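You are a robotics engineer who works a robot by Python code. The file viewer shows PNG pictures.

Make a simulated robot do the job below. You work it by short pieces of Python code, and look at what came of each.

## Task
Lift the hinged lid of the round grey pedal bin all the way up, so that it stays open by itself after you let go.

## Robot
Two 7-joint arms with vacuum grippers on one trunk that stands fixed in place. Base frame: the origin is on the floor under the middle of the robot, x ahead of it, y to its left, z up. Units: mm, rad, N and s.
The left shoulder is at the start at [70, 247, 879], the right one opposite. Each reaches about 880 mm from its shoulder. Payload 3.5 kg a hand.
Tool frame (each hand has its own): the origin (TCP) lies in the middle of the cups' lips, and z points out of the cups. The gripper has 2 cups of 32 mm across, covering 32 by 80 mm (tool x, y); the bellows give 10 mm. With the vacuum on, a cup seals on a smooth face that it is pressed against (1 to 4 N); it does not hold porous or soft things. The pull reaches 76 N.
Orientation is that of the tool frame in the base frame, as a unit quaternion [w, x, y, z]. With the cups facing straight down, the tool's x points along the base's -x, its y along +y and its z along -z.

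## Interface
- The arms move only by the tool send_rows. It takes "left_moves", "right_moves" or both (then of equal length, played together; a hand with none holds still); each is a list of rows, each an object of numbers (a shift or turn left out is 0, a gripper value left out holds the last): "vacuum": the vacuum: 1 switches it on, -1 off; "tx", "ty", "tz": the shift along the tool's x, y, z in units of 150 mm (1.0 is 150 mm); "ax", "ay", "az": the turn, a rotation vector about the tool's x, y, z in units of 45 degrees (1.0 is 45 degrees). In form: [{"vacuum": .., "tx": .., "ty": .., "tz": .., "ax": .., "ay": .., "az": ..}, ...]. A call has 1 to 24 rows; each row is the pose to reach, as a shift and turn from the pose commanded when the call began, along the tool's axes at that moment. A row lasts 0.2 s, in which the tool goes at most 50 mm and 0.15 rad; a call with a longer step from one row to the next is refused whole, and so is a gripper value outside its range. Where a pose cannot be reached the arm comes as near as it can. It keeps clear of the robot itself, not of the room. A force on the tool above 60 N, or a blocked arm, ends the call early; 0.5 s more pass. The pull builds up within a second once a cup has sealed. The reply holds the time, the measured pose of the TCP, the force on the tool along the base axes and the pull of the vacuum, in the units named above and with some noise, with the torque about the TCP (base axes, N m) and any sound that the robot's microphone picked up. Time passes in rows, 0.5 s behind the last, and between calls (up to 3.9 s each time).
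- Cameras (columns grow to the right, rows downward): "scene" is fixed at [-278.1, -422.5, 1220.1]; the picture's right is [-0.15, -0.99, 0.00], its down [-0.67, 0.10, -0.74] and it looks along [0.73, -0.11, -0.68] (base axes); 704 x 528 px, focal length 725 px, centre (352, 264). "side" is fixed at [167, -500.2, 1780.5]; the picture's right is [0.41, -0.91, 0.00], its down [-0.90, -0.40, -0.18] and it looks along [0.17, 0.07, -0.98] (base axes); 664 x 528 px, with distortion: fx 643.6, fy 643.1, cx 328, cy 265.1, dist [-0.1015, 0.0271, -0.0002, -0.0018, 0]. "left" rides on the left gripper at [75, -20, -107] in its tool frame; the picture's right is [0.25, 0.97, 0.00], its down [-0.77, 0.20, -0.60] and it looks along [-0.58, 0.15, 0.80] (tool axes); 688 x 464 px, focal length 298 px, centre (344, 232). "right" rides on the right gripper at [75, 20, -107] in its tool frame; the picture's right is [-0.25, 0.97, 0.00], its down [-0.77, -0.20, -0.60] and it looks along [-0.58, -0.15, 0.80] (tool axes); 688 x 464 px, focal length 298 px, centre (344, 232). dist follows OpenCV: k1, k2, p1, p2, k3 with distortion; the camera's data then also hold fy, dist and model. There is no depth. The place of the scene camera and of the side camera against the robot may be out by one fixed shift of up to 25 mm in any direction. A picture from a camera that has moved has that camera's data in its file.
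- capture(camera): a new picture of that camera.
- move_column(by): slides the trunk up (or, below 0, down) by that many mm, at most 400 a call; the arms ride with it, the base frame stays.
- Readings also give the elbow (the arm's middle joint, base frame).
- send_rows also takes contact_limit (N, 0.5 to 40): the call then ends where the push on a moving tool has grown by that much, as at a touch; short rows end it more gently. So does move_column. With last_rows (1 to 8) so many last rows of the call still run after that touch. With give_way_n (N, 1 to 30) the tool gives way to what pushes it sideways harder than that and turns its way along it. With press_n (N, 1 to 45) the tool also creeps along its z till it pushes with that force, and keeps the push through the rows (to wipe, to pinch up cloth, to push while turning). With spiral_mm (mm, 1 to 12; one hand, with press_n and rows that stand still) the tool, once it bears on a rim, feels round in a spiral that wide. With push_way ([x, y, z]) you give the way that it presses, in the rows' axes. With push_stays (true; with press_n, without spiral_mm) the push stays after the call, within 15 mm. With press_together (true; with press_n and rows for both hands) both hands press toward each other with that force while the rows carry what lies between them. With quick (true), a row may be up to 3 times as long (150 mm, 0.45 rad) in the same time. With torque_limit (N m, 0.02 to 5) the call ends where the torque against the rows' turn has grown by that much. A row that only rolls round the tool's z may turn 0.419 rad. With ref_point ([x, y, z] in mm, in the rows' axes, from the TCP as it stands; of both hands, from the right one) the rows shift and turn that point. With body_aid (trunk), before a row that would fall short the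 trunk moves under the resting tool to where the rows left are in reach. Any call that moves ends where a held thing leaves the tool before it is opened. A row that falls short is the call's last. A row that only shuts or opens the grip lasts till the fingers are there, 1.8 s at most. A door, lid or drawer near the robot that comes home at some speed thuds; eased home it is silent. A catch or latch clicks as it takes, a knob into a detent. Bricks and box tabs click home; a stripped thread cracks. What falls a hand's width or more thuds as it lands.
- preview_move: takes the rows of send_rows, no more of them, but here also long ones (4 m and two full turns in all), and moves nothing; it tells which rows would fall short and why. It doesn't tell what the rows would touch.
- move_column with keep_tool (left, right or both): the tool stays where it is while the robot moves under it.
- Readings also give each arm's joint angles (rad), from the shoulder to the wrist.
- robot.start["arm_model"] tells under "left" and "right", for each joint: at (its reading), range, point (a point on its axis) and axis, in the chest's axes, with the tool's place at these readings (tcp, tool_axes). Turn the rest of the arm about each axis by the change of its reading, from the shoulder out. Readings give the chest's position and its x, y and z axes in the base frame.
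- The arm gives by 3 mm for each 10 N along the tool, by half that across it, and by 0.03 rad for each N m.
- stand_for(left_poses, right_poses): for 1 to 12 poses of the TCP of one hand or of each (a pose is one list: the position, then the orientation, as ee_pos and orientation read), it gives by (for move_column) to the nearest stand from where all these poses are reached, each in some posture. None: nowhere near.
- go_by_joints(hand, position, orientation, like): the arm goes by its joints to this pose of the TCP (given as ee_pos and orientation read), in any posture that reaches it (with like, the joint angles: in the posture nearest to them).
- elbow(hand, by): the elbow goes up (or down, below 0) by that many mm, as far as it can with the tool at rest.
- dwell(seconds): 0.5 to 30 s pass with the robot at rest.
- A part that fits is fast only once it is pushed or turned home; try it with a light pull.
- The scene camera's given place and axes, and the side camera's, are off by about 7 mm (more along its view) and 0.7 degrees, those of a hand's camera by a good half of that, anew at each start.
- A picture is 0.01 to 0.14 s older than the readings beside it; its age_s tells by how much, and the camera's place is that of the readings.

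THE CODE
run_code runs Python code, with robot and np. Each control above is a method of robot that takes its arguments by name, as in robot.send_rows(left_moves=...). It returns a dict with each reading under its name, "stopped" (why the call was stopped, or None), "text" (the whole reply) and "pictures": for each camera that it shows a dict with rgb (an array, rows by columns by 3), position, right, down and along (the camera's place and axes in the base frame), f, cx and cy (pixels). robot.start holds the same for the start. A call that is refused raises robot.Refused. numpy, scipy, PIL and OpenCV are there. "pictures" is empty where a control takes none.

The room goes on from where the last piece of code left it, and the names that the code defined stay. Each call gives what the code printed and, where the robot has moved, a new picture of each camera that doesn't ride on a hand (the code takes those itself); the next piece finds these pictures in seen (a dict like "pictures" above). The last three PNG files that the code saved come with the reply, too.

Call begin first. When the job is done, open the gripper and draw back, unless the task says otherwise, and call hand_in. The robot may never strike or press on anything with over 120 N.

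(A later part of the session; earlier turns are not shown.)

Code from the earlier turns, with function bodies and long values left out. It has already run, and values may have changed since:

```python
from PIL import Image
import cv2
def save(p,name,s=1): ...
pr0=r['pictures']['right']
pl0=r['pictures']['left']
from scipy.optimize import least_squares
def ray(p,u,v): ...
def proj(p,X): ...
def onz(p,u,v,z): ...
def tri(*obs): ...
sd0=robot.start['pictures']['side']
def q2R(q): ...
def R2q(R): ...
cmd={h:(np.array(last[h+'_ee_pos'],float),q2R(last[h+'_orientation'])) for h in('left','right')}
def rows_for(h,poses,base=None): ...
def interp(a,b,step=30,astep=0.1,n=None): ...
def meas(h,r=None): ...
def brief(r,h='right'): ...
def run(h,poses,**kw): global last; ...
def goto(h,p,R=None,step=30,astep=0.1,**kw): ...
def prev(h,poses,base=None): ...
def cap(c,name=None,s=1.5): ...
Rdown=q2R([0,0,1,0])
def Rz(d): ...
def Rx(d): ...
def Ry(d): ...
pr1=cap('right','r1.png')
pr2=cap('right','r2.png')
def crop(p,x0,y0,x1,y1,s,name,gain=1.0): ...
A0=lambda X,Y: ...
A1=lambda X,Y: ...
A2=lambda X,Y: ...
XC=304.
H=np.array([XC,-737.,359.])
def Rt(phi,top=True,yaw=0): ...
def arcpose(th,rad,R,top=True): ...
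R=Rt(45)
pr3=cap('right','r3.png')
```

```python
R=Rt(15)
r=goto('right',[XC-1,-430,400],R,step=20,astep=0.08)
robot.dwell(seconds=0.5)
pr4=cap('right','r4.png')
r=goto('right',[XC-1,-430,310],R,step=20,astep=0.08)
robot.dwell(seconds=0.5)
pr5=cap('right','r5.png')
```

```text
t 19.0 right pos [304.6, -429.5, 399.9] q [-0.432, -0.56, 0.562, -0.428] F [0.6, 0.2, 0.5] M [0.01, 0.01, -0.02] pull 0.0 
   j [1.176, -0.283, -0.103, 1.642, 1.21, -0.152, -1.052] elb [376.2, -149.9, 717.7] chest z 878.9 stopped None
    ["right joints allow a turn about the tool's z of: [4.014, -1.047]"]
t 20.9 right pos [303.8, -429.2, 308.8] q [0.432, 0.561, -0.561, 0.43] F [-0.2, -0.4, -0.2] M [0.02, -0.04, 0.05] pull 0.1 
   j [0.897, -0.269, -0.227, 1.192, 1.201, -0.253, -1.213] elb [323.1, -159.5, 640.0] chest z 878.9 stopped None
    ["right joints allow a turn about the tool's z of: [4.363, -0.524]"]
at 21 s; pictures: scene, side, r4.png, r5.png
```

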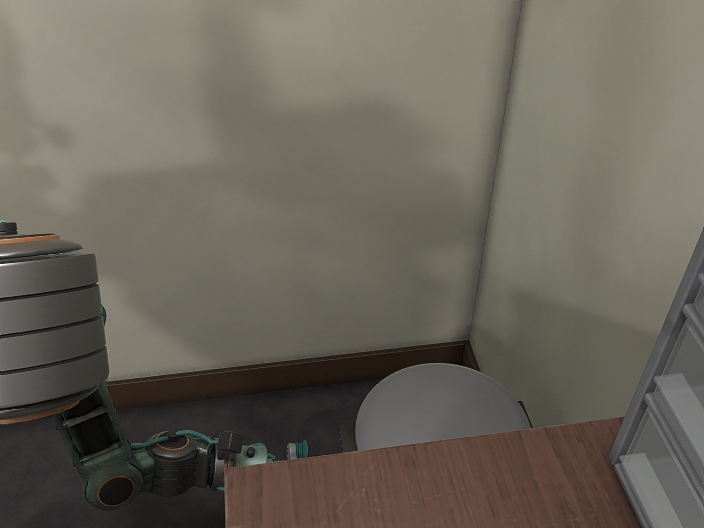

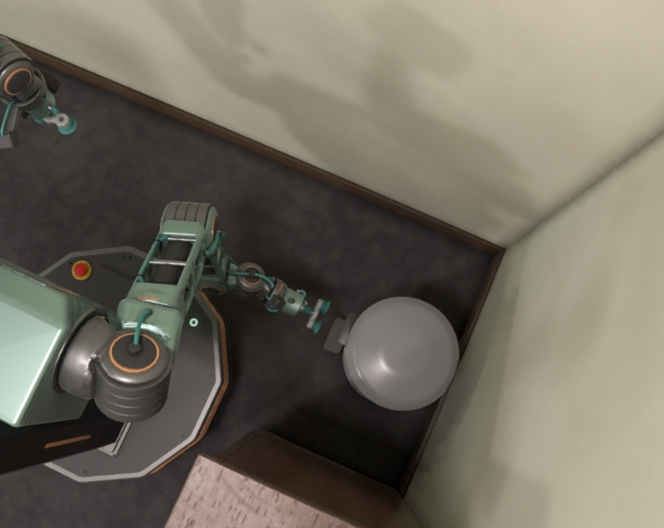

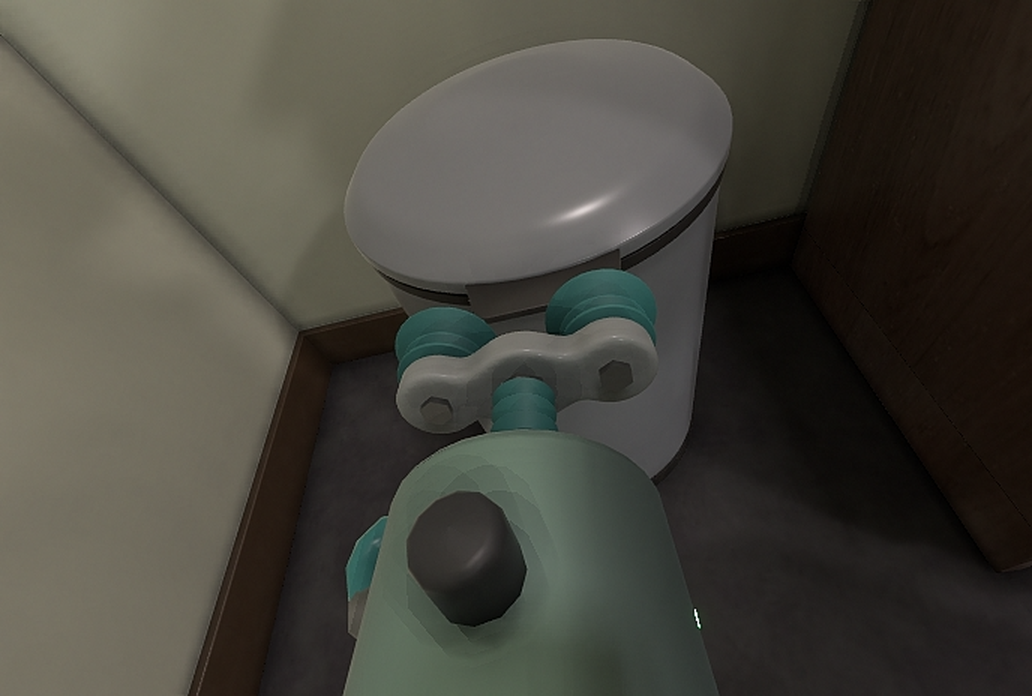

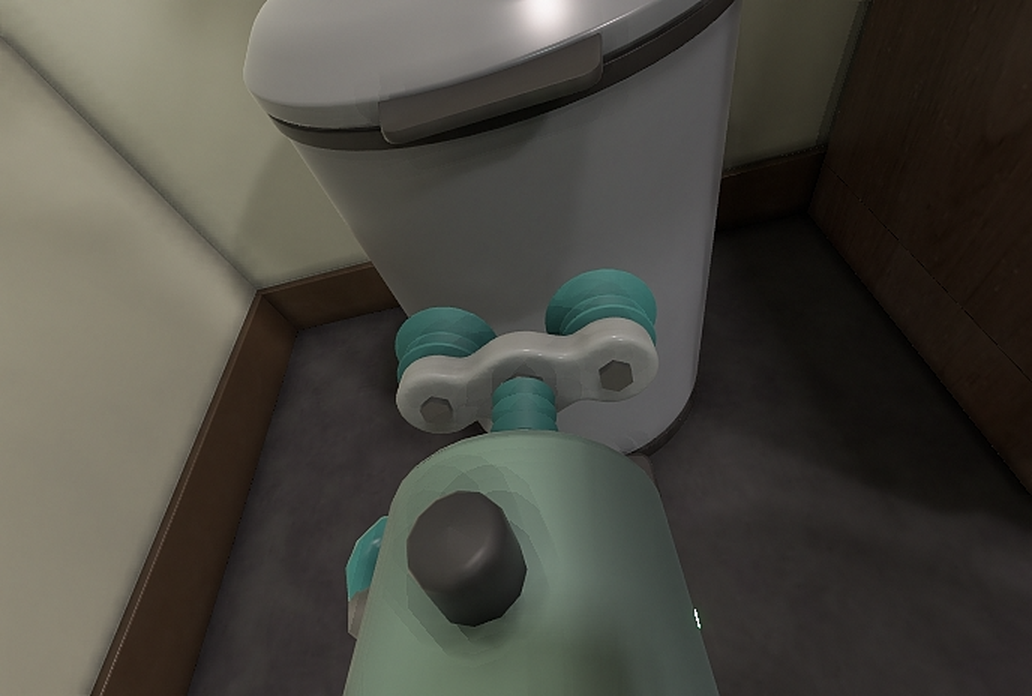

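```python
crop(pr4,220,120,500,240,4,'a.png',2)
crop(pr5,160,0,500,120,4,'b.png',2)
```

```text
at 21 s; pictures: a.png, b.png
```

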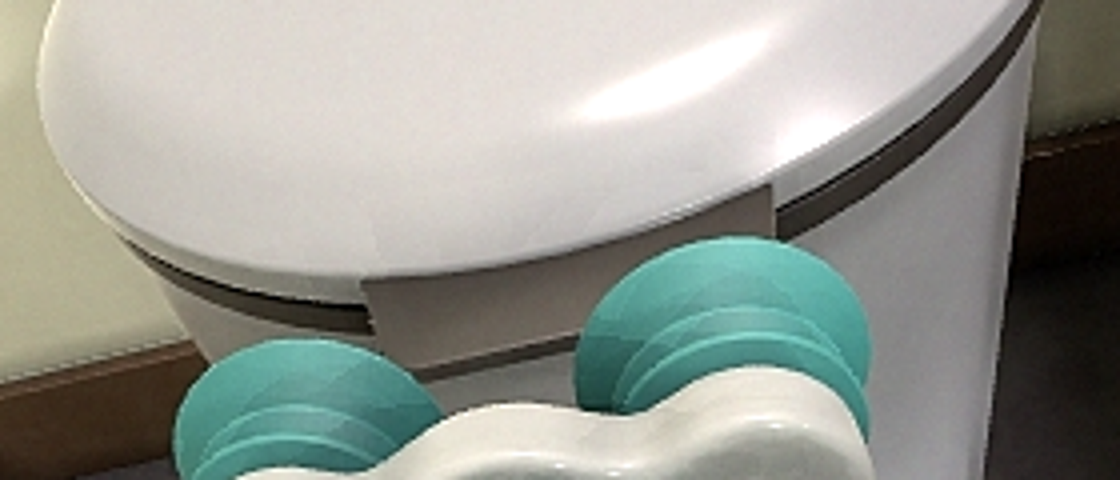

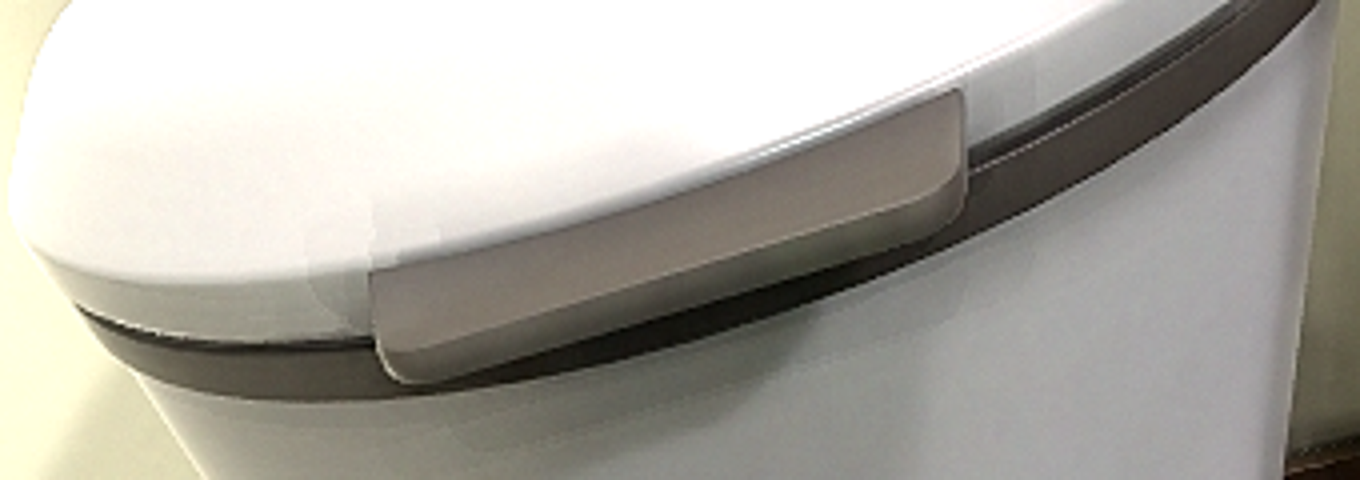

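```python
A4=lambda X,Y:(pr4,220+X/4,120+Y/4); A5=lambda X,Y:(pr5,160+X/4,Y/4)
print('root +x',tri(A4(362,280),A5(370,270)),tri(A4(362,280),A5(370,270),A2(462,408),A1(800,330)))
print('root -x',tri(A4(771,184),A5(961,90)),tri(A4(771,184),A5(961,90),A2(160,492),A1(552,137)))
def onx(p,u,v,x):
    o,d=ray(p,u,v); return o+d*(x-o[0])/d[0]
# front edge: line along x ; solve y,z from both pictures
def edge(obs):
    A=[];b=[]
    for p,u,v in obs:
        o,d=ray(p,u,v); A.append([d[2],-d[1]]); b.append(d[2]*o[1]-d[1]*o[2])
    return np.linalg.lstsq(np.array(A),np.array(b),rcond=None)[0]
print('front top edge',edge([A4(500,352),A5(660,281)]),'bottom',edge([A4(500,364),A5(660,315)]))
print('with the top views',edge([A4(500,352),A5(660,281),A2(260,340)]))
print('corner',tri(A5(395,352),A2(395,306)),tri(A5(945,190),A2(130,382)))
```

```text
root +x (array([ 336.18 , -506.751,  353.425]), [0.026367830629370412, 0.026367830629471012]) (array([ 338.759, -507.681,  352.45 ]), [2.2359783871801637, 2.1908764574999102, 1.6660191961169686, 3.5436389313131045])
root -x (array([ 260.391, -507.059,  353.008]), [0.03453961000791166, 0.03453961000787772]) (array([ 262.574, -507.39 ,  352.478]), [2.2769519011256802, 2.2294967740395086, 1.9613119579465141, 3.5468548623612435])
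front top edge [-482.397  352.245] bottom [-483.304  348.316]
with the top views [-483.876  351.313]
corner (array([ 332.593, -485.828,  350.893]), [1.4676285046584385, 1.4676285046584614]) (array([ 267.808, -485.296,  350.77 ]), [1.7627190892857691, 1.76271908928571])
at 21 s; pictures: none, as the robot has not moved
```

```python
XC=298.5
r=goto('right',[XC,-465,321],step=15)
r=goto('right',[XC,-493,321],step=4,contact_limit=3)
r=robot.dwell(seconds=0.5); brief(r)
pr6=cap('right','r6.png')
```

```text
t 22.4 right pos [301.0, -465.5, 321.0] q [-0.432, -0.561, 0.561, -0.43] F [0.6, -0.3, 1.0] M [-0.01, 0.0, -0.05] pull 0.1 
   j [0.937, -0.216, -0.232, 1.285, 1.157, -0.178, -1.173] elb [334.3, -179.9, 647.9] chest z 878.9 stopped None
    ["right joints allow a turn about the tool's z of: [4.363, -1.047]"]
t 24.3 right pos [299.2, -490.4, 319.8] q [0.431, 0.562, -0.561, 0.43] F [-0.8, -0.8, -0.3] M [-0.01, -0.02, 0.05] pull 0.0 
   j [0.935, -0.161, -0.239, 1.274, 1.138, -0.133, -1.189] elb [334.9, -197.0, 644.1] chest z 878.6 stopped None
    ["right joints allow a turn about the tool's z of: [4.363, -1.396]"]
t 24.8 right pos [299.2, -490.3, 319.8] q [0.431, 0.562, -0.561, 0.43] F [-0.5, -0.5, -0.2] M [0.03, -0.01, -0.02] pull 0.1 
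   j [0.935, -0.162, -0.239, 1.274, 1.138, -0.131, -1.189] elb [334.9, -197.0, 644.1] chest z 878.6 stopped None
at 25 s; pictures: scene, side, r6.png
```

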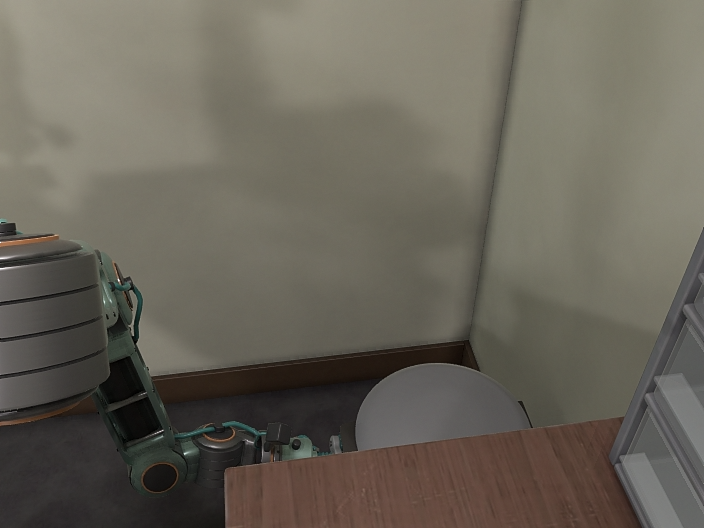

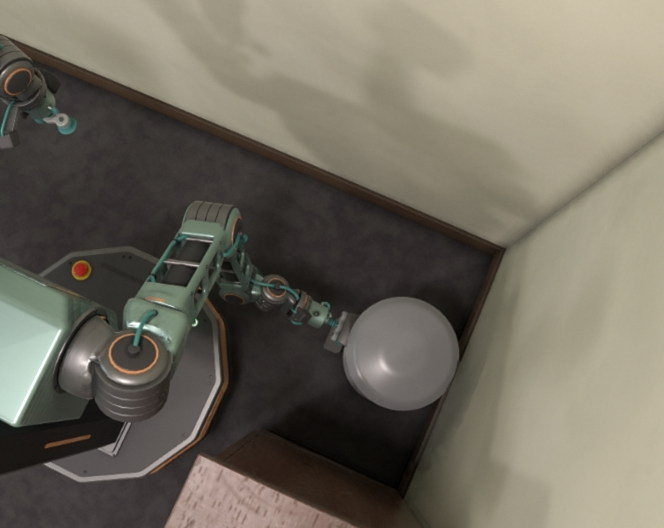

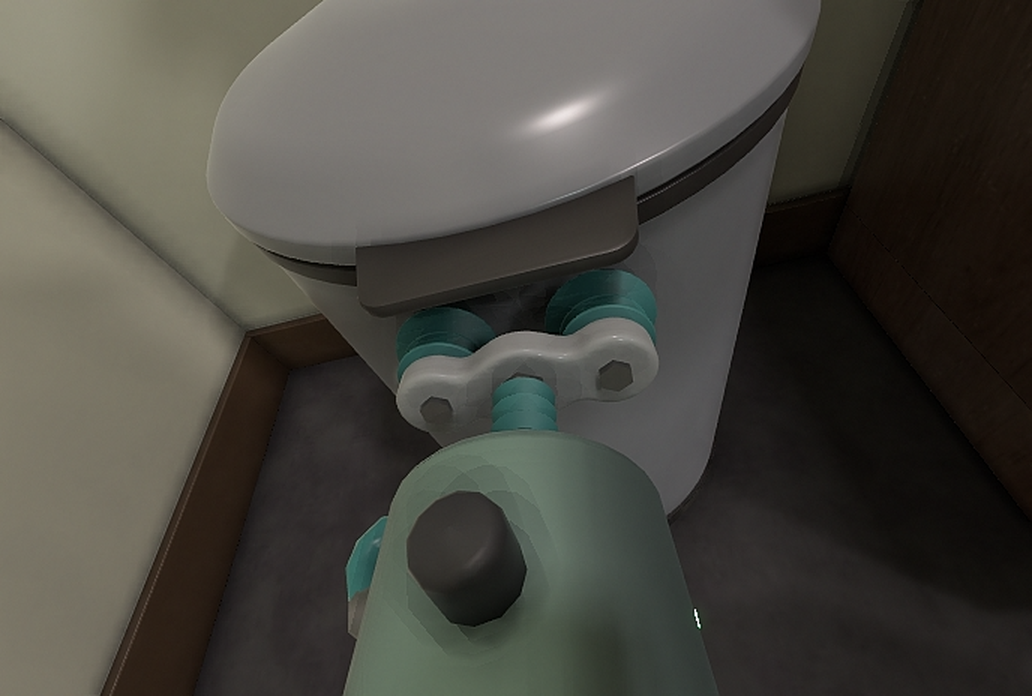

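```python
r=goto('right',[XC,-495,326],step=3,contact_limit=3)
r=goto('right',[XC,-495,356],step=4,contact_limit=10)
r=robot.dwell(seconds=1); brief(r)
pr7=cap('right','r7.png')
```

```text
t 25.7 right pos [299.7, -494.0, 324.9] q [0.431, 0.562, -0.561, 0.43] F [0.0, -0.6, -0.3] M [-0.01, 0.0, 0.02] pull 0.1 
   j [0.949, -0.159, -0.236, 1.299, 1.136, -0.12, -1.18] elb [341.9, -198.6, 650.3] chest z 878.6 stopped None
    ["right joints allow a turn about the tool's z of: [4.363, -1.571]"]
t 27.8 right pos [301.3, -493.8, 354.8] q [-0.431, -0.561, 0.561, -0.43] F [0.3, 0.2, -1.2] M [0.01, -0.05, 0.01] pull 0.1 
   j [1.04, -0.166, -0.213, 1.452, 1.136, -0.08, -1.127] elb [362.5, -194.5, 675.4] chest z 878.6 stopped None
    ["right joints allow a turn about the tool's z of: [4.189, -1.571]"]
t 28.8 right pos [301.2, -493.9, 354.7] q [-0.431, -0.561, 0.561, -0.43] F [-0.3, -0.2, -1.5] M [0.01, -0.03, -0.03] pull 0.0 
   j [1.04, -0.166, -0.213, 1.45, 1.136, -0.082, -1.127] elb [362.5, -194.5, 675.4] chest z 878.6 stopped None
at 29 s; pictures: scene, side, r7.png
```

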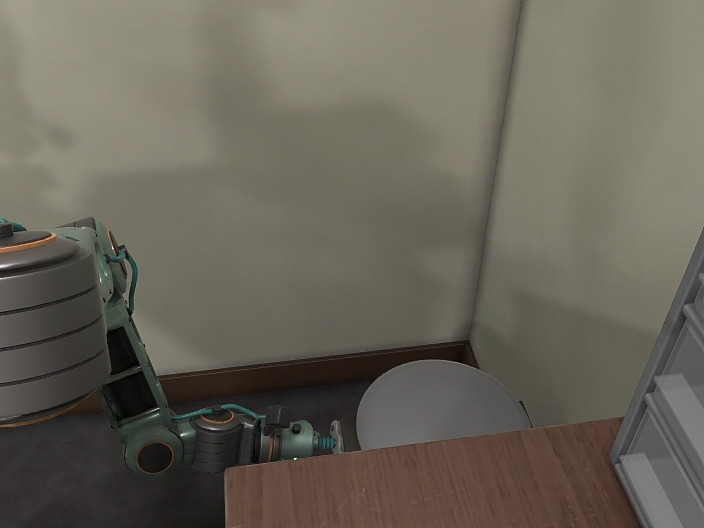

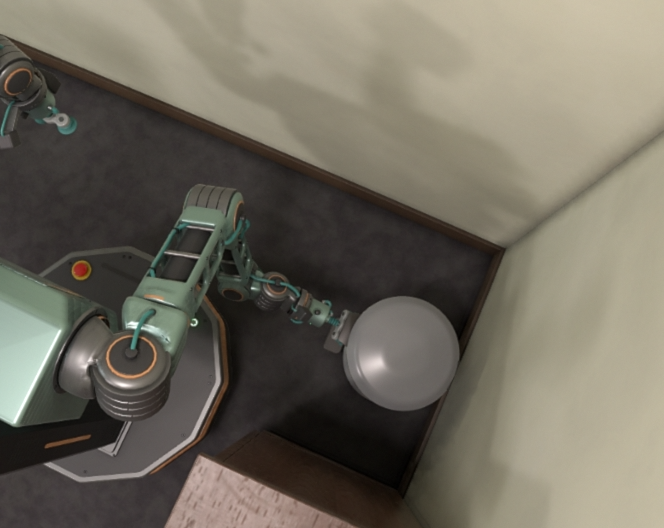

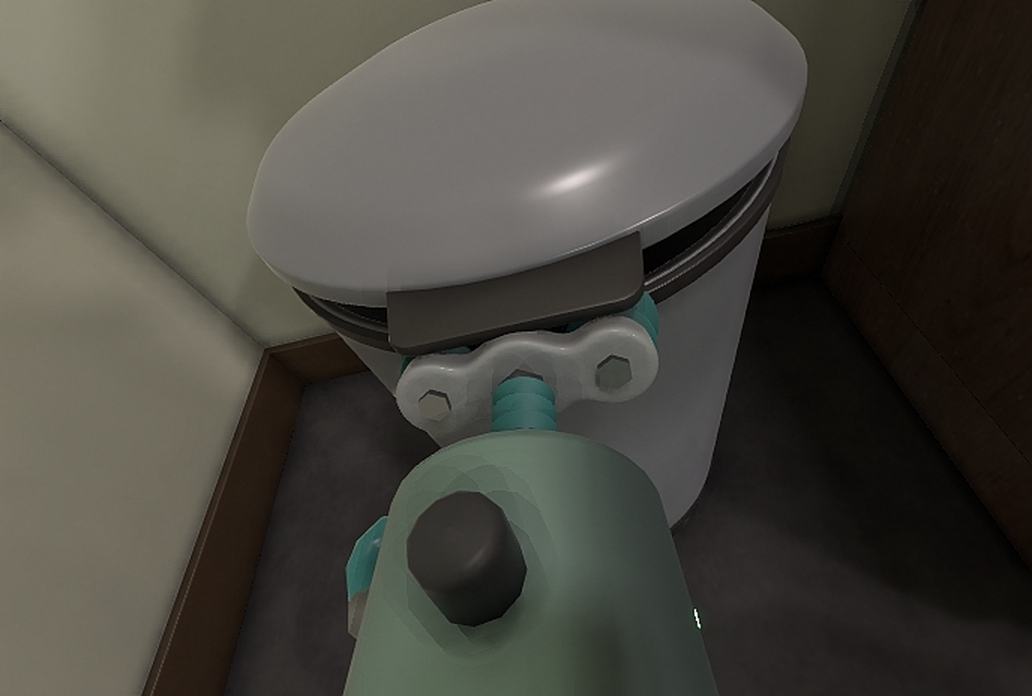

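```python
def two_pts(p,a,b,L):
    # two points on a line along x, L apart
    o,d1=ray(p,*a);_,d2=ray(p,*b)
    s=least_squares(lambda t:(d1*t[0]-d2*t[1])-np.array([L,0,0]),[100,100]).x
    return o+d1*s[0],o+d2*s[1]
print(two_pts(pr6,(357/1.5,248/1.5),(634/1.5,176/1.5),75.8))
print(two_pts(pr7,(387/1.5,292/1.5),(639/1.5,231/1.5),75.8))
H=np.array([XC,-743.,349.])
R=Rt(15)
lip=cmd['right'][0]+16*R.apply([1,0,0]); d=lip-H
print(lip,np.hypot(d[1],d[2]),np.degrees(np.arctan2(d[2],d[1])))
```

```text
(array([ 336.901, -508.471,  352.931]), array([ 261.101, -508.605,  353.13 ]))
(array([ 337.231, -508.131,  370.122]), array([ 261.433, -508.326,  370.352]))
[ 298.5   -499.141  371.455] 244.89054584274004 5.261026765594478
at 29 s; pictures: none, as the robot has not moved
```

```python
ps=[arcpose(t,244,R) for t in np.linspace(6,25,16)]
r=run('right',ps,contact_limit=8)
r=robot.dwell(seconds=1); brief(r)
pr8=cap('right','r8.png')
```

```text
t 32.7 right pos [298.8, -516.8, 435.9] q [-0.431, -0.561, 0.562, -0.429] F [-0.3, 0.0, -1.0] M [0.0, -0.02, 0.02] pull 0.1 
   j [1.25, -0.145, -0.208, 1.782, 1.11, 0.035, -1.035] elb [398.3, -201.0, 738.3] chest z 878.6 stopped None
    ["right joints allow a turn about the tool's z of: [4.014, -2.094]"]
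t 33.7 right pos [298.7, -516.8, 435.8] q [0.431, 0.561, -0.561, 0.429] F [0.0, 0.1, -2.0] M [-0.02, -0.03, -0.01] pull 0.1 
   j [1.25, -0.145, -0.208, 1.782, 1.11, 0.035, -1.037] elb [398.3, -201.0, 738.3] chest z 878.6 stopped None
at 34 s; pictures: scene, side, r8.png
```

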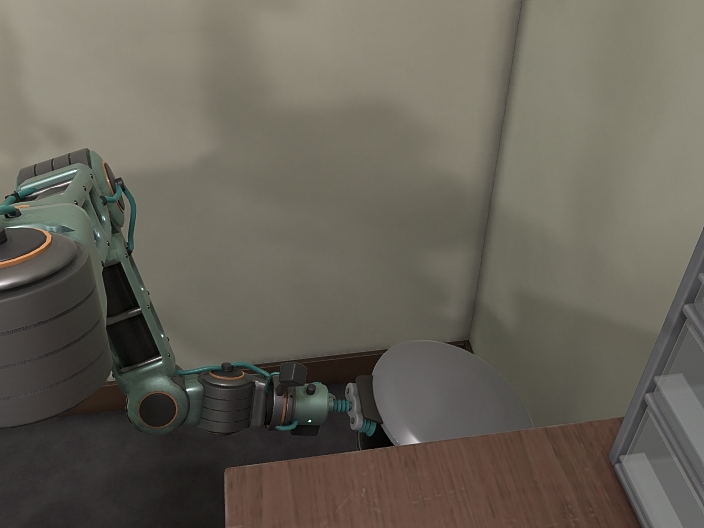

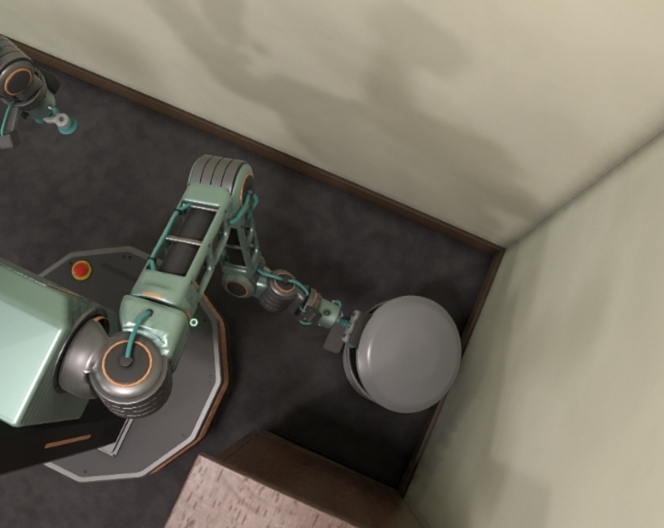

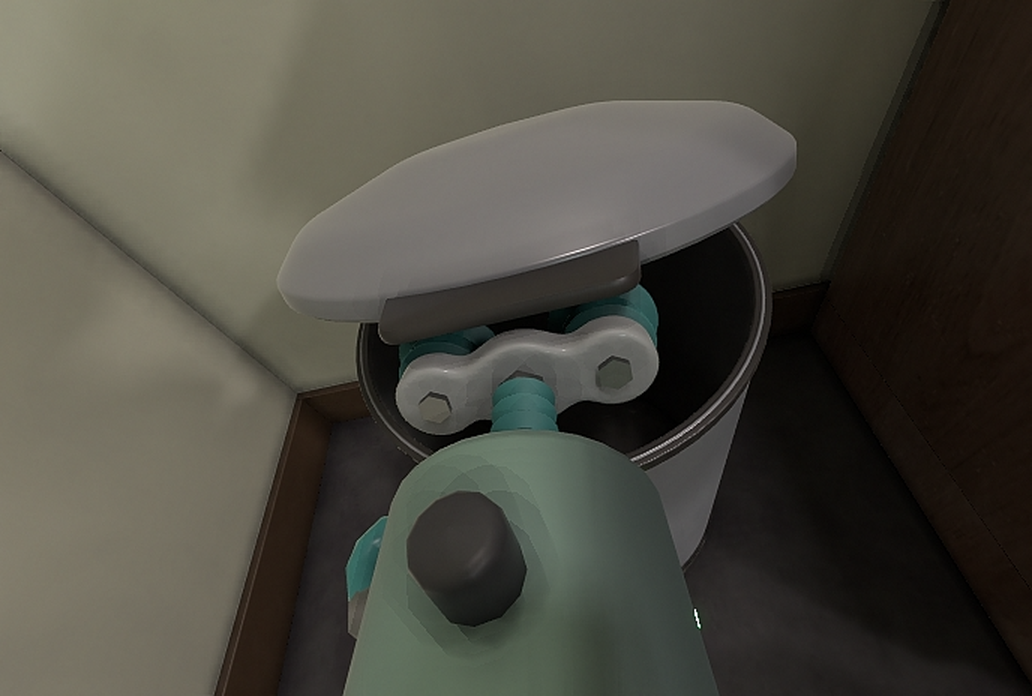

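```python
print(two_pts(pr8,(384/1.5,298/1.5),(638/1.5,240/1.5),75.8))
ps=[arcpose(t,rad,R) for t,rad in zip(np.linspace(26.3,55,24),np.linspace(244,241,24))]
r=run('right',ps,contact_limit=8)
r=robot.dwell(seconds=1); brief(r)
pr9=cap('right','r9.png')
```

```text
(array([ 336.569, -528.557,  449.937]), array([ 260.774, -528.134,  449.457]))
t 39.3 right pos [300.5, -599.7, 530.3] q [-0.431, -0.561, 0.562, -0.429] F [-0.2, 0.0, 0.5] M [0.0, 0.01, -0.01] pull 0.0 
   j [1.466, 0.002, -0.347, 2.004, 1.016, 0.267, -1.107] elb [424.0, -259.8, 812.7] chest z 878.3 stopped None
    ["right joints allow a turn about the tool's z of: [4.189, -2.094]"]
t 40.3 right pos [300.7, -599.6, 530.3] q [-0.431, -0.561, 0.562, -0.429] F [-1.5, 0.3, 0.0] M [0.03, 0.01, -0.01] pull 0.1 
   j [1.464, 0.002, -0.347, 2.004, 1.016, 0.267, -1.107] elb [424.0, -259.8, 812.7] chest z 878.3 stopped None
at 40 s; pictures: scene, side, r9.png
```

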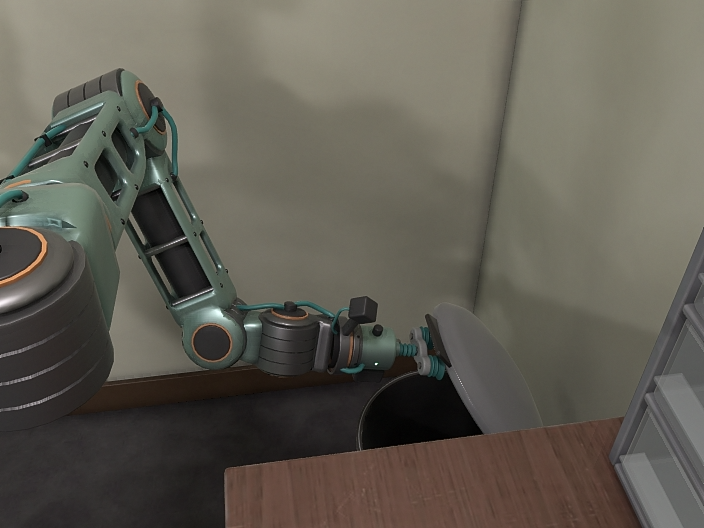

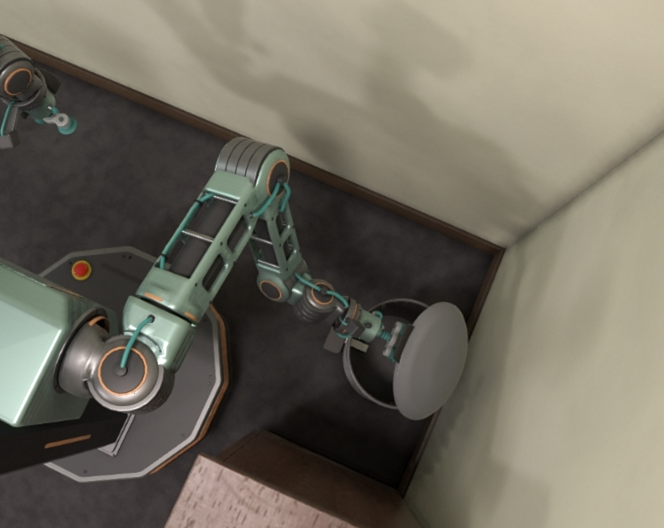

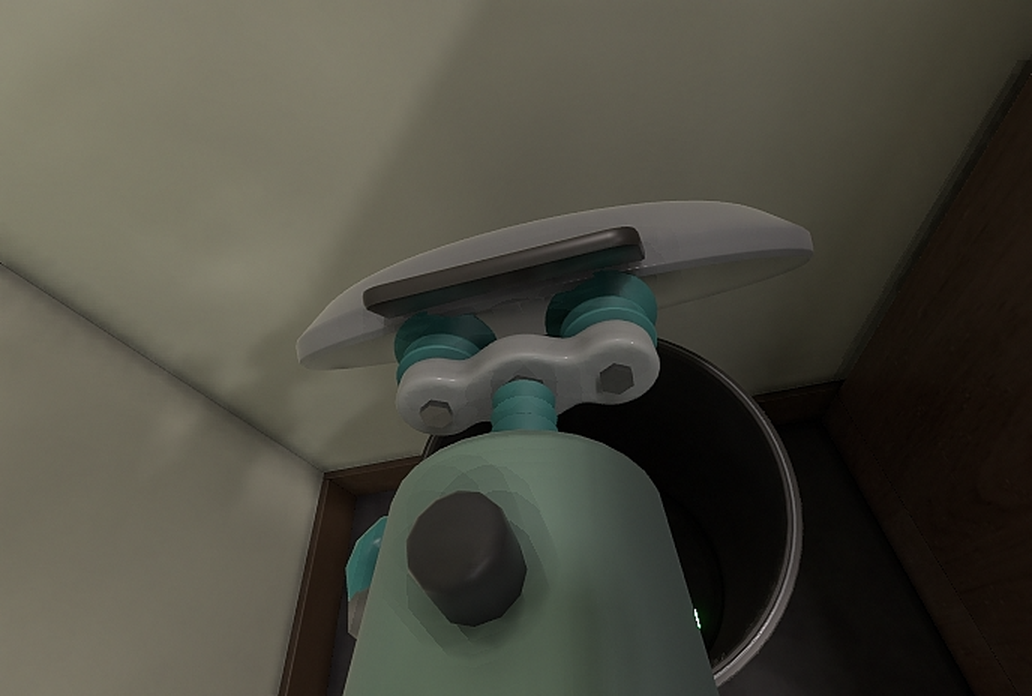

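```python
ps=[arcpose(t,rad,Rt(ph)) for t,rad,ph in zip(np.linspace(56,72,20),np.linspace(241,226,20),np.linspace(15,3,20))]
prev('right',ps+[arcpose(80,220,Rt(-10)),arcpose(90,220,Rt(0)),arcpose(100,220,Rt(10))])
r=run('right',ps,contact_limit=6)
r=robot.dwell(seconds=1); brief(r)
pr10=cap('right','r10.png')
```

```text
every row is in reach
t 44.8 right pos [299.5, -670.5, 546.7] q [-0.485, -0.512, 0.514, -0.489] F [-0.1, 0.6, -0.2] M [-0.01, 0.03, 0.01] pull 0.0 
   j [1.326, 0.087, -0.471, 1.805, 1.082, 0.216, -1.119] elb [407.9, -291.9, 765.9] chest z 878.3 stopped None
    ["right joints allow a turn about the tool's z of: [4.189, -2.094]"]
t 45.8 right pos [299.6, -670.4, 546.5] q [-0.485, -0.513, 0.513, -0.489] F [0.2, 0.1, 0.7] M [0.01, -0.03, 0.04] pull 0.1 
   j [1.326, 0.087, -0.471, 1.805, 1.082, 0.216, -1.119] elb [407.9, -291.9, 765.9] chest z 878.3 stopped None
at 46 s; pictures: scene, side, r10.png
```

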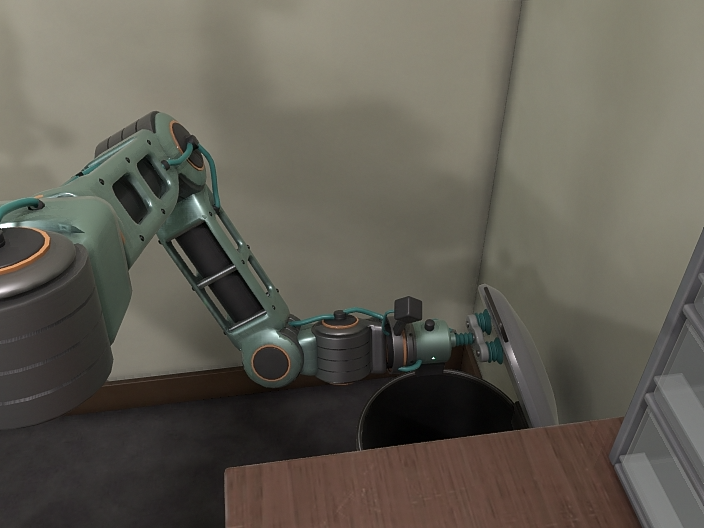

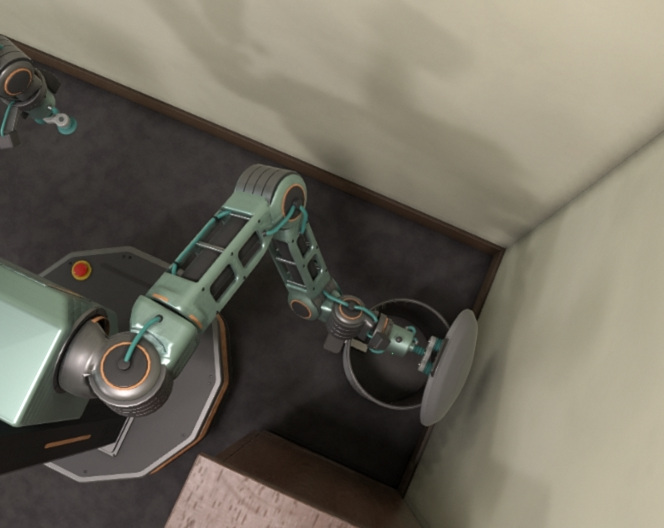

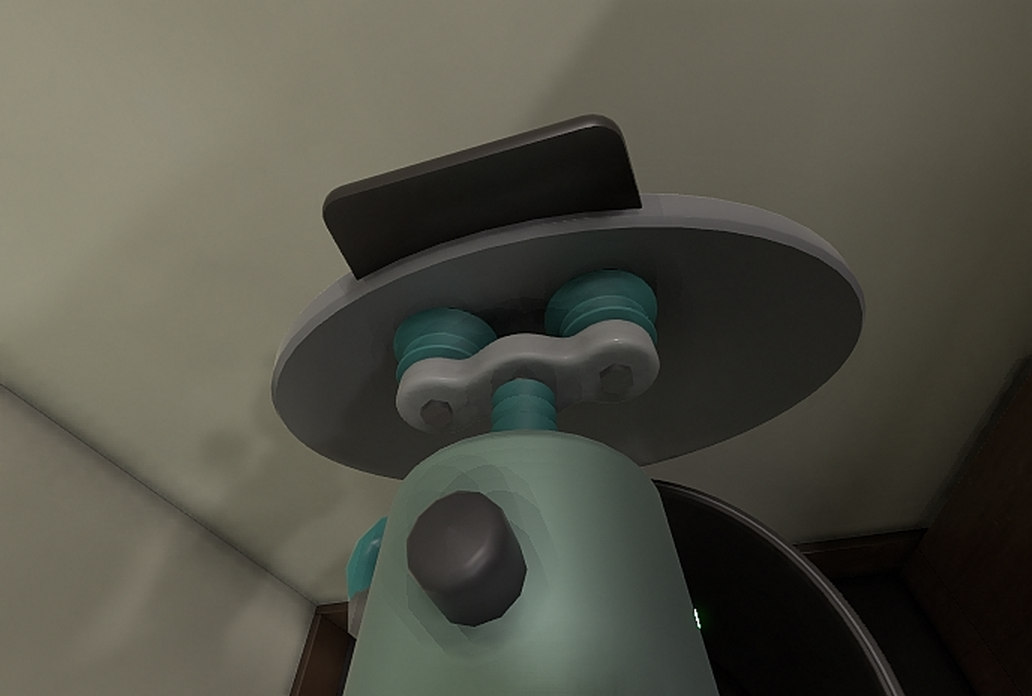

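```python
def rimfit(p,pts,rad,th0,c0):
    def res(x):
        c=x[:3];th=np.radians(x[3])
        n=np.array([0,-np.sin(th),np.cos(th)]);out=[]
        for u,v in pts:
            o,d=ray(p,u,v);X=o+d*((c-o)@n)/(d@n)
            e=(X-c)/np.linalg.norm(X-c)
            out.append(np.linalg.norm(proj(p,c+rad*e)[0]-[u,v])*np.sign(np.linalg.norm(X-c)-rad))
        return out
    s=least_squares(res,list(c0)+[th0]);return s.x,np.abs(s.fun).mean()
pts=np.array([(272,395),(288,353),(330,314),(400,275),(500,243),(600,229),(700,227),(800,249),(850,283),(863,315),(850,355),(800,398),(750,426),(650,464),(400,479),(340,465),(300,440)])/1.5
for rad in (116,120,124):
    x,e=rimfit(pr10,pts,rad,72,[299,-706,463]);th=np.radians(x[3]);n=np.array([0,-np.sin(th),np.cos(th)])
    pm,Rm=meas('right');lip=pm+16*Rm.apply([1,0,0])
    print(rad,x,e,'lip dist',(lip-x[:3])@n,'back edge',x[:3]-rad*np.array([0,np.cos(th),np.sin(th)]))
print(two_pts(pr10,(358/1.5,279/1.5),(641/1.5,208/1.5),75.8))
im=cv2.resize(pr10['rgb'],None,fx=2,fy=2,interpolation=cv2.INTER_CUBIC); im=np.clip(im*1.6,0,255).astype(np.uint8)
a=np.linspace(0,2*np.pi,80);C=x[:3]+rad*(np.outer(np.cos(a),[1,0,0])+np.outer(np.sin(a),[0,np.cos(th),np.sin(th)]))
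for u,v in proj(pr10,C): cv2.circle(im,(int(u*2),int(v*2)),1,(255,0,0),-1)
Image.fromarray(im).save('a.png')
```

```text
116 [ 299.602 -701.184  472.927   69.648] 1.073703694477827 lip dist 3.225402045356329 back edge [ 299.602 -741.527  364.169]
120 [ 300.247 -705.801  467.614   69.648] 1.0737036823122628 lip dist 0.7446617073540063 back edge [ 300.247 -747.535  355.105]
124 [ 300.892 -710.417  462.301   69.648] 1.07370399432744 lip dist -1.736069082029926 back edge [ 300.892 -753.543  346.042]
(array([ 337.819, -672.192,  576.215]), array([ 262.019, -672.228,  576.289]))
at 46 s; pictures: a.png
```

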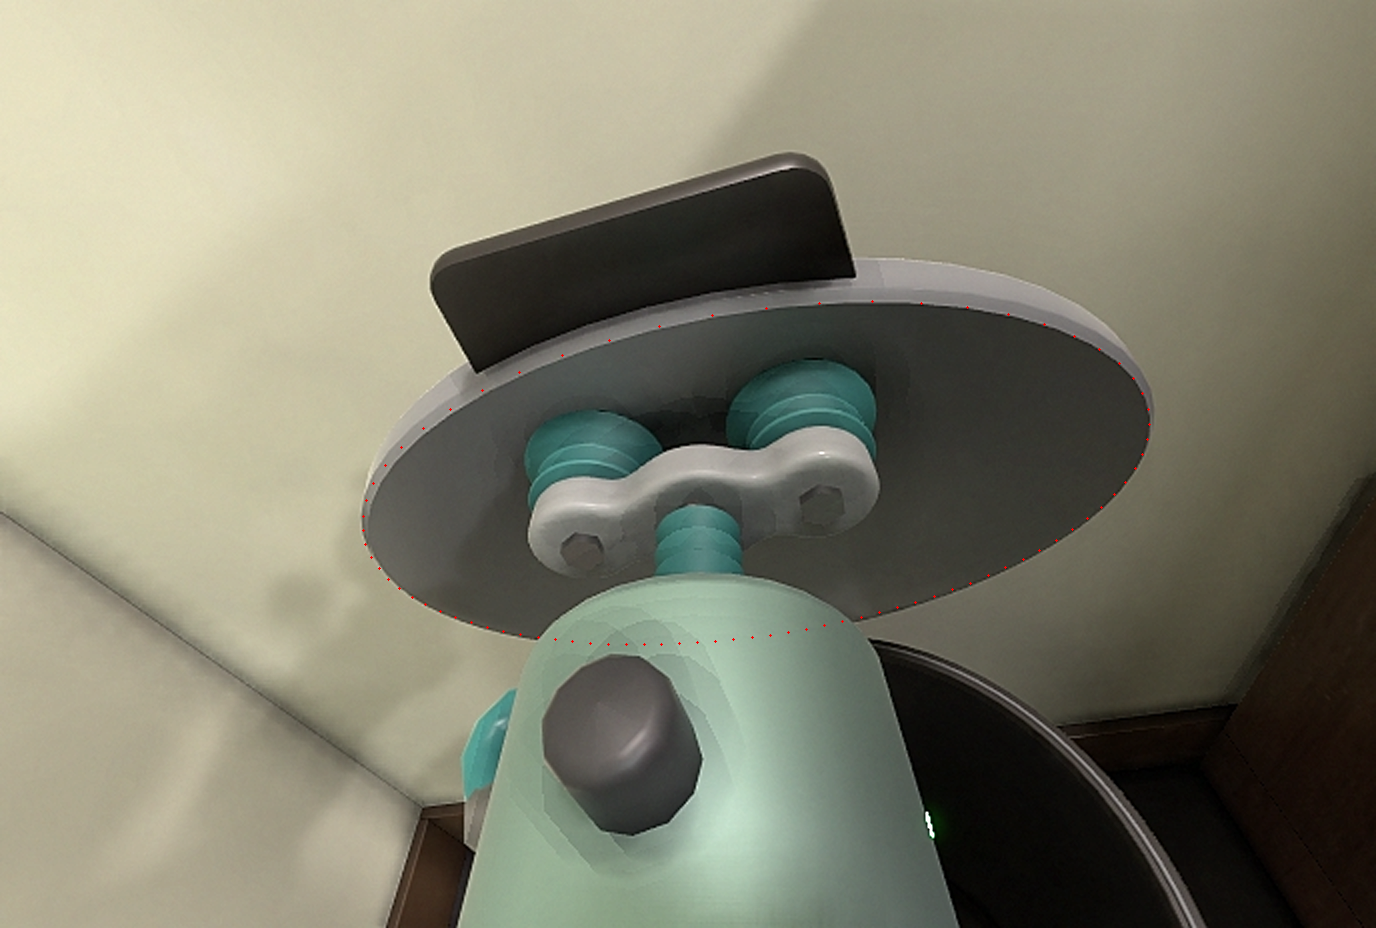

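```python
s=1/1.5
print('wall corner',tri((pr4,301*s,332*s),(pr5,259*s,290*s),(pr8,298*s,394*s),(pr9,325*s,473*s),(pr10,316*s,605*s),(pr3,262*s,208*s),(pr2,782*s,266*s)))
H=np.array([XC,-752.,346.])
def lidpose(th,rad,phi,off=2.0):
    t=np.radians(th);e=np.array([0,np.cos(t),np.sin(t)]);n=np.array([0,-np.sin(t),np.cos(t)])
    R=Rt(phi); return (H+rad*e-off*n-16*R.apply([1,0,0]),R)
lip=cmd['right'][0]+16*cmd['right'][1].apply([1,0,0]); d=lip-H; t=np.radians(70)
print(d@[0,np.cos(t),np.sin(t)],d@[0,-np.sin(t),np.cos(t)])
ps=[lidpose(t,rad,ph) for t,rad,ph in zip(np.linspace(70.5,74,14),np.linspace(231,224,14),np.linspace(2,-16,14))]
print(ps[0][0],cmd['right'][0])
pv=prev('right',ps)
```

```text
wall corner (array([ 699.946, -802.902,   71.397]), [2.9816528269869655, 2.1310305709567947, 1.006280824617842, 0.4401964837349413, 2.4161272042457207, 3.958764652918161, 3.0777779959066467])
231.75958605860433 0.45611309766906316
[ 298.5   -672.447  547.092] [ 298.5   -672.325  547.961]
every row is in reach
at 46 s; pictures: scene, side
```

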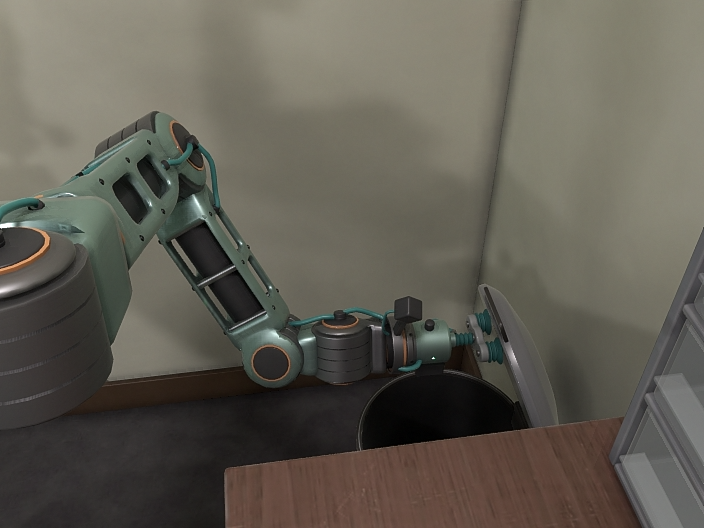

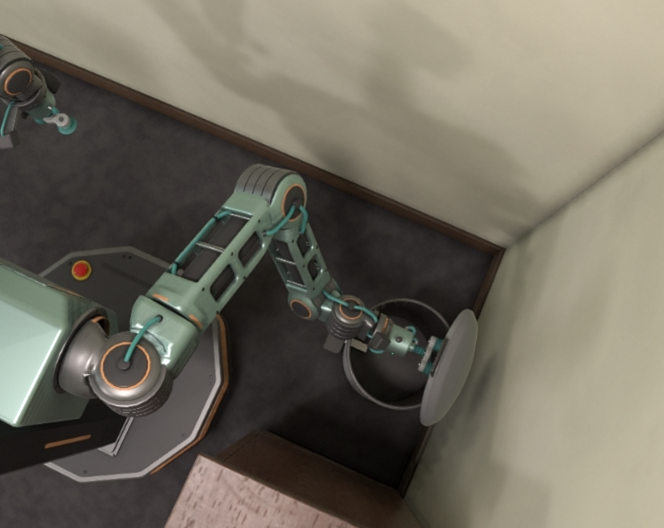

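```python
ps=[lidpose(t,rad,ph,0) for t,rad,ph in zip(np.linspace(70.4,74,14),np.linspace(231,224,14),np.linspace(2,-16,14))]
r=run('right',ps,contact_limit=6)
r=robot.send_rows(right_moves=[{'vacuum':1}]+[{}]*4); last=r; brief(r)
r=robot.dwell(seconds=1); brief(r)
pr11=cap('right','r11.png')
```

```text
t 49.1 right pos [300.1, -694.0, 545.5] q [0.564, 0.427, -0.426, 0.564] F [-0.2, -0.5, 0.6] M [0.02, 0.0, 0.01] pull 0.1 
   j [1.033, 0.065, -0.611, 1.487, 1.204, -0.108, -1.114] elb [361.6, -286.3, 676.2] chest z 878.8 stopped None
    ["right joints allow a turn about the tool's z of: [4.189, -2.443]"]
t 50.5 right pos [300.2, -693.9, 545.4] q [0.564, 0.427, -0.426, 0.564] F [0.1, -0.1, -0.5] M [0.0, 0.0, 0.01] pull 75.3 
   j [1.033, 0.066, -0.611, 1.485, 1.206, -0.108, -1.115] elb [362.1, -290.4, 674.2] chest z 878.8 stopped None
    ["right joints allow a turn about the tool's z of: [4.189, -2.443]"]
t 51.5 right pos [300.2, -693.9, 545.4] q [0.564, 0.427, -0.426, 0.564] F [-0.5, 0.4, 0.4] M [-0.02, -0.01, 0.01] pull 75.7 
   j [1.033, 0.066, -0.611, 1.485, 1.206, -0.108, -1.115] elb [362.1, -290.4, 674.2] chest z 878.8 stopped None
at 51 s; pictures: scene, side, r11.png
```

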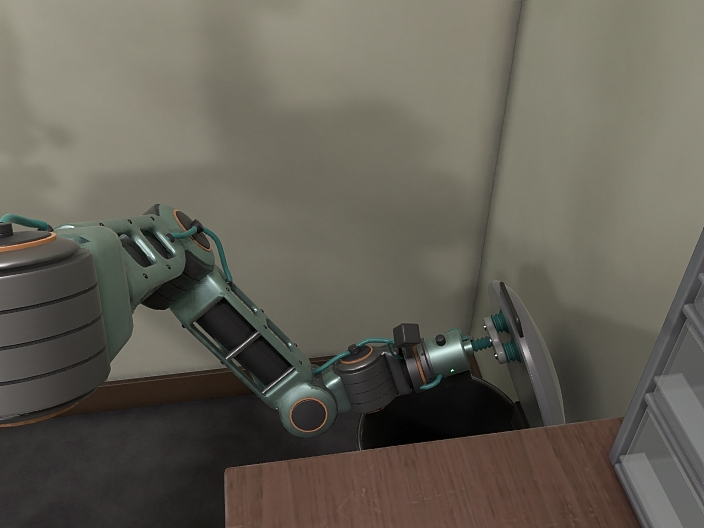

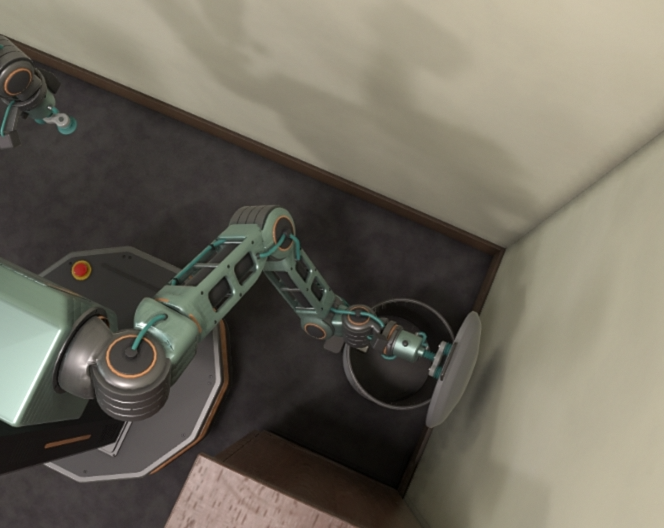

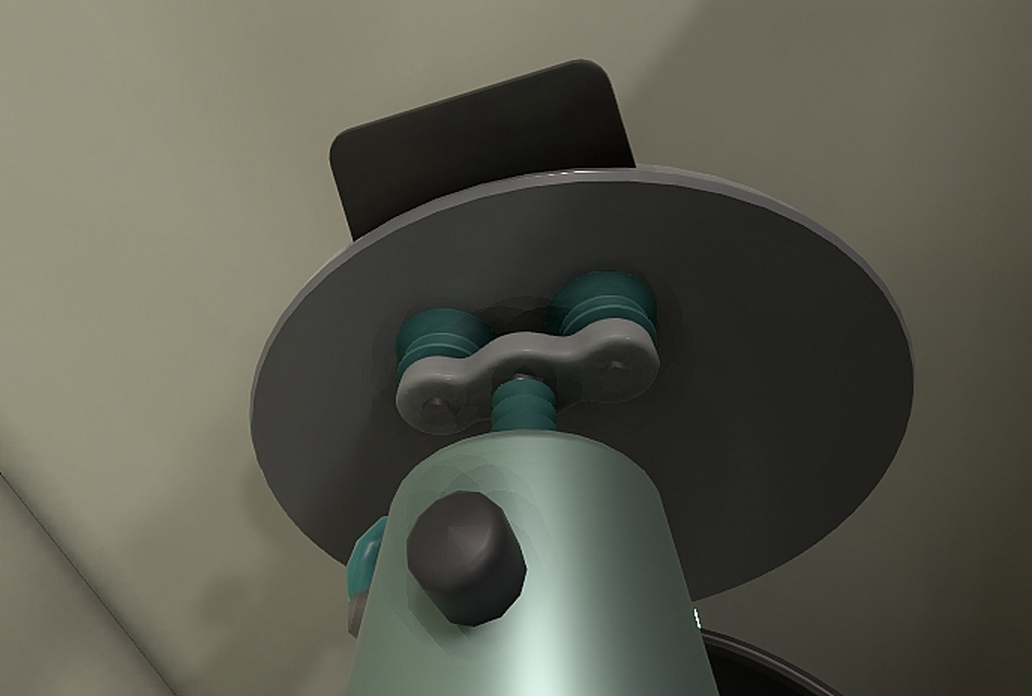

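```python
ps=[lidpose(t,224,t-90,0) for t in np.linspace(75,86,12)]
r=run('right',ps,contact_limit=4)
r=robot.dwell(seconds=1); brief(r)
pr12=cap('right','r12.png')
```

```text
t 54.4 right pos [301.4, -737.4, 552.6] q [0.516, 0.484, -0.482, 0.517] F [2.1, -0.5, -2.8] M [0.08, 0.08, 0.01] pull 76.1 
   j [1.18, 0.138, -0.646, 1.597, 0.99, 0.127, -1.148] elb [384.7, -313.2, 721.6] chest z 878.8 stopped None
    ["right joints allow a turn about the tool's z of: [4.363, -2.967]"]
t 55.4 right pos [301.4, -737.4, 552.6] q [0.516, 0.484, -0.482, 0.517] F [0.9, 0.5, -3.1] M [0.04, 0.03, -0.02] pull 75.7 
   j [1.178, 0.138, -0.646, 1.597, 0.99, 0.127, -1.148] elb [384.7, -313.2, 721.6] chest z 878.8 stopped None
at 55 s; pictures: scene, side, r12.png
```

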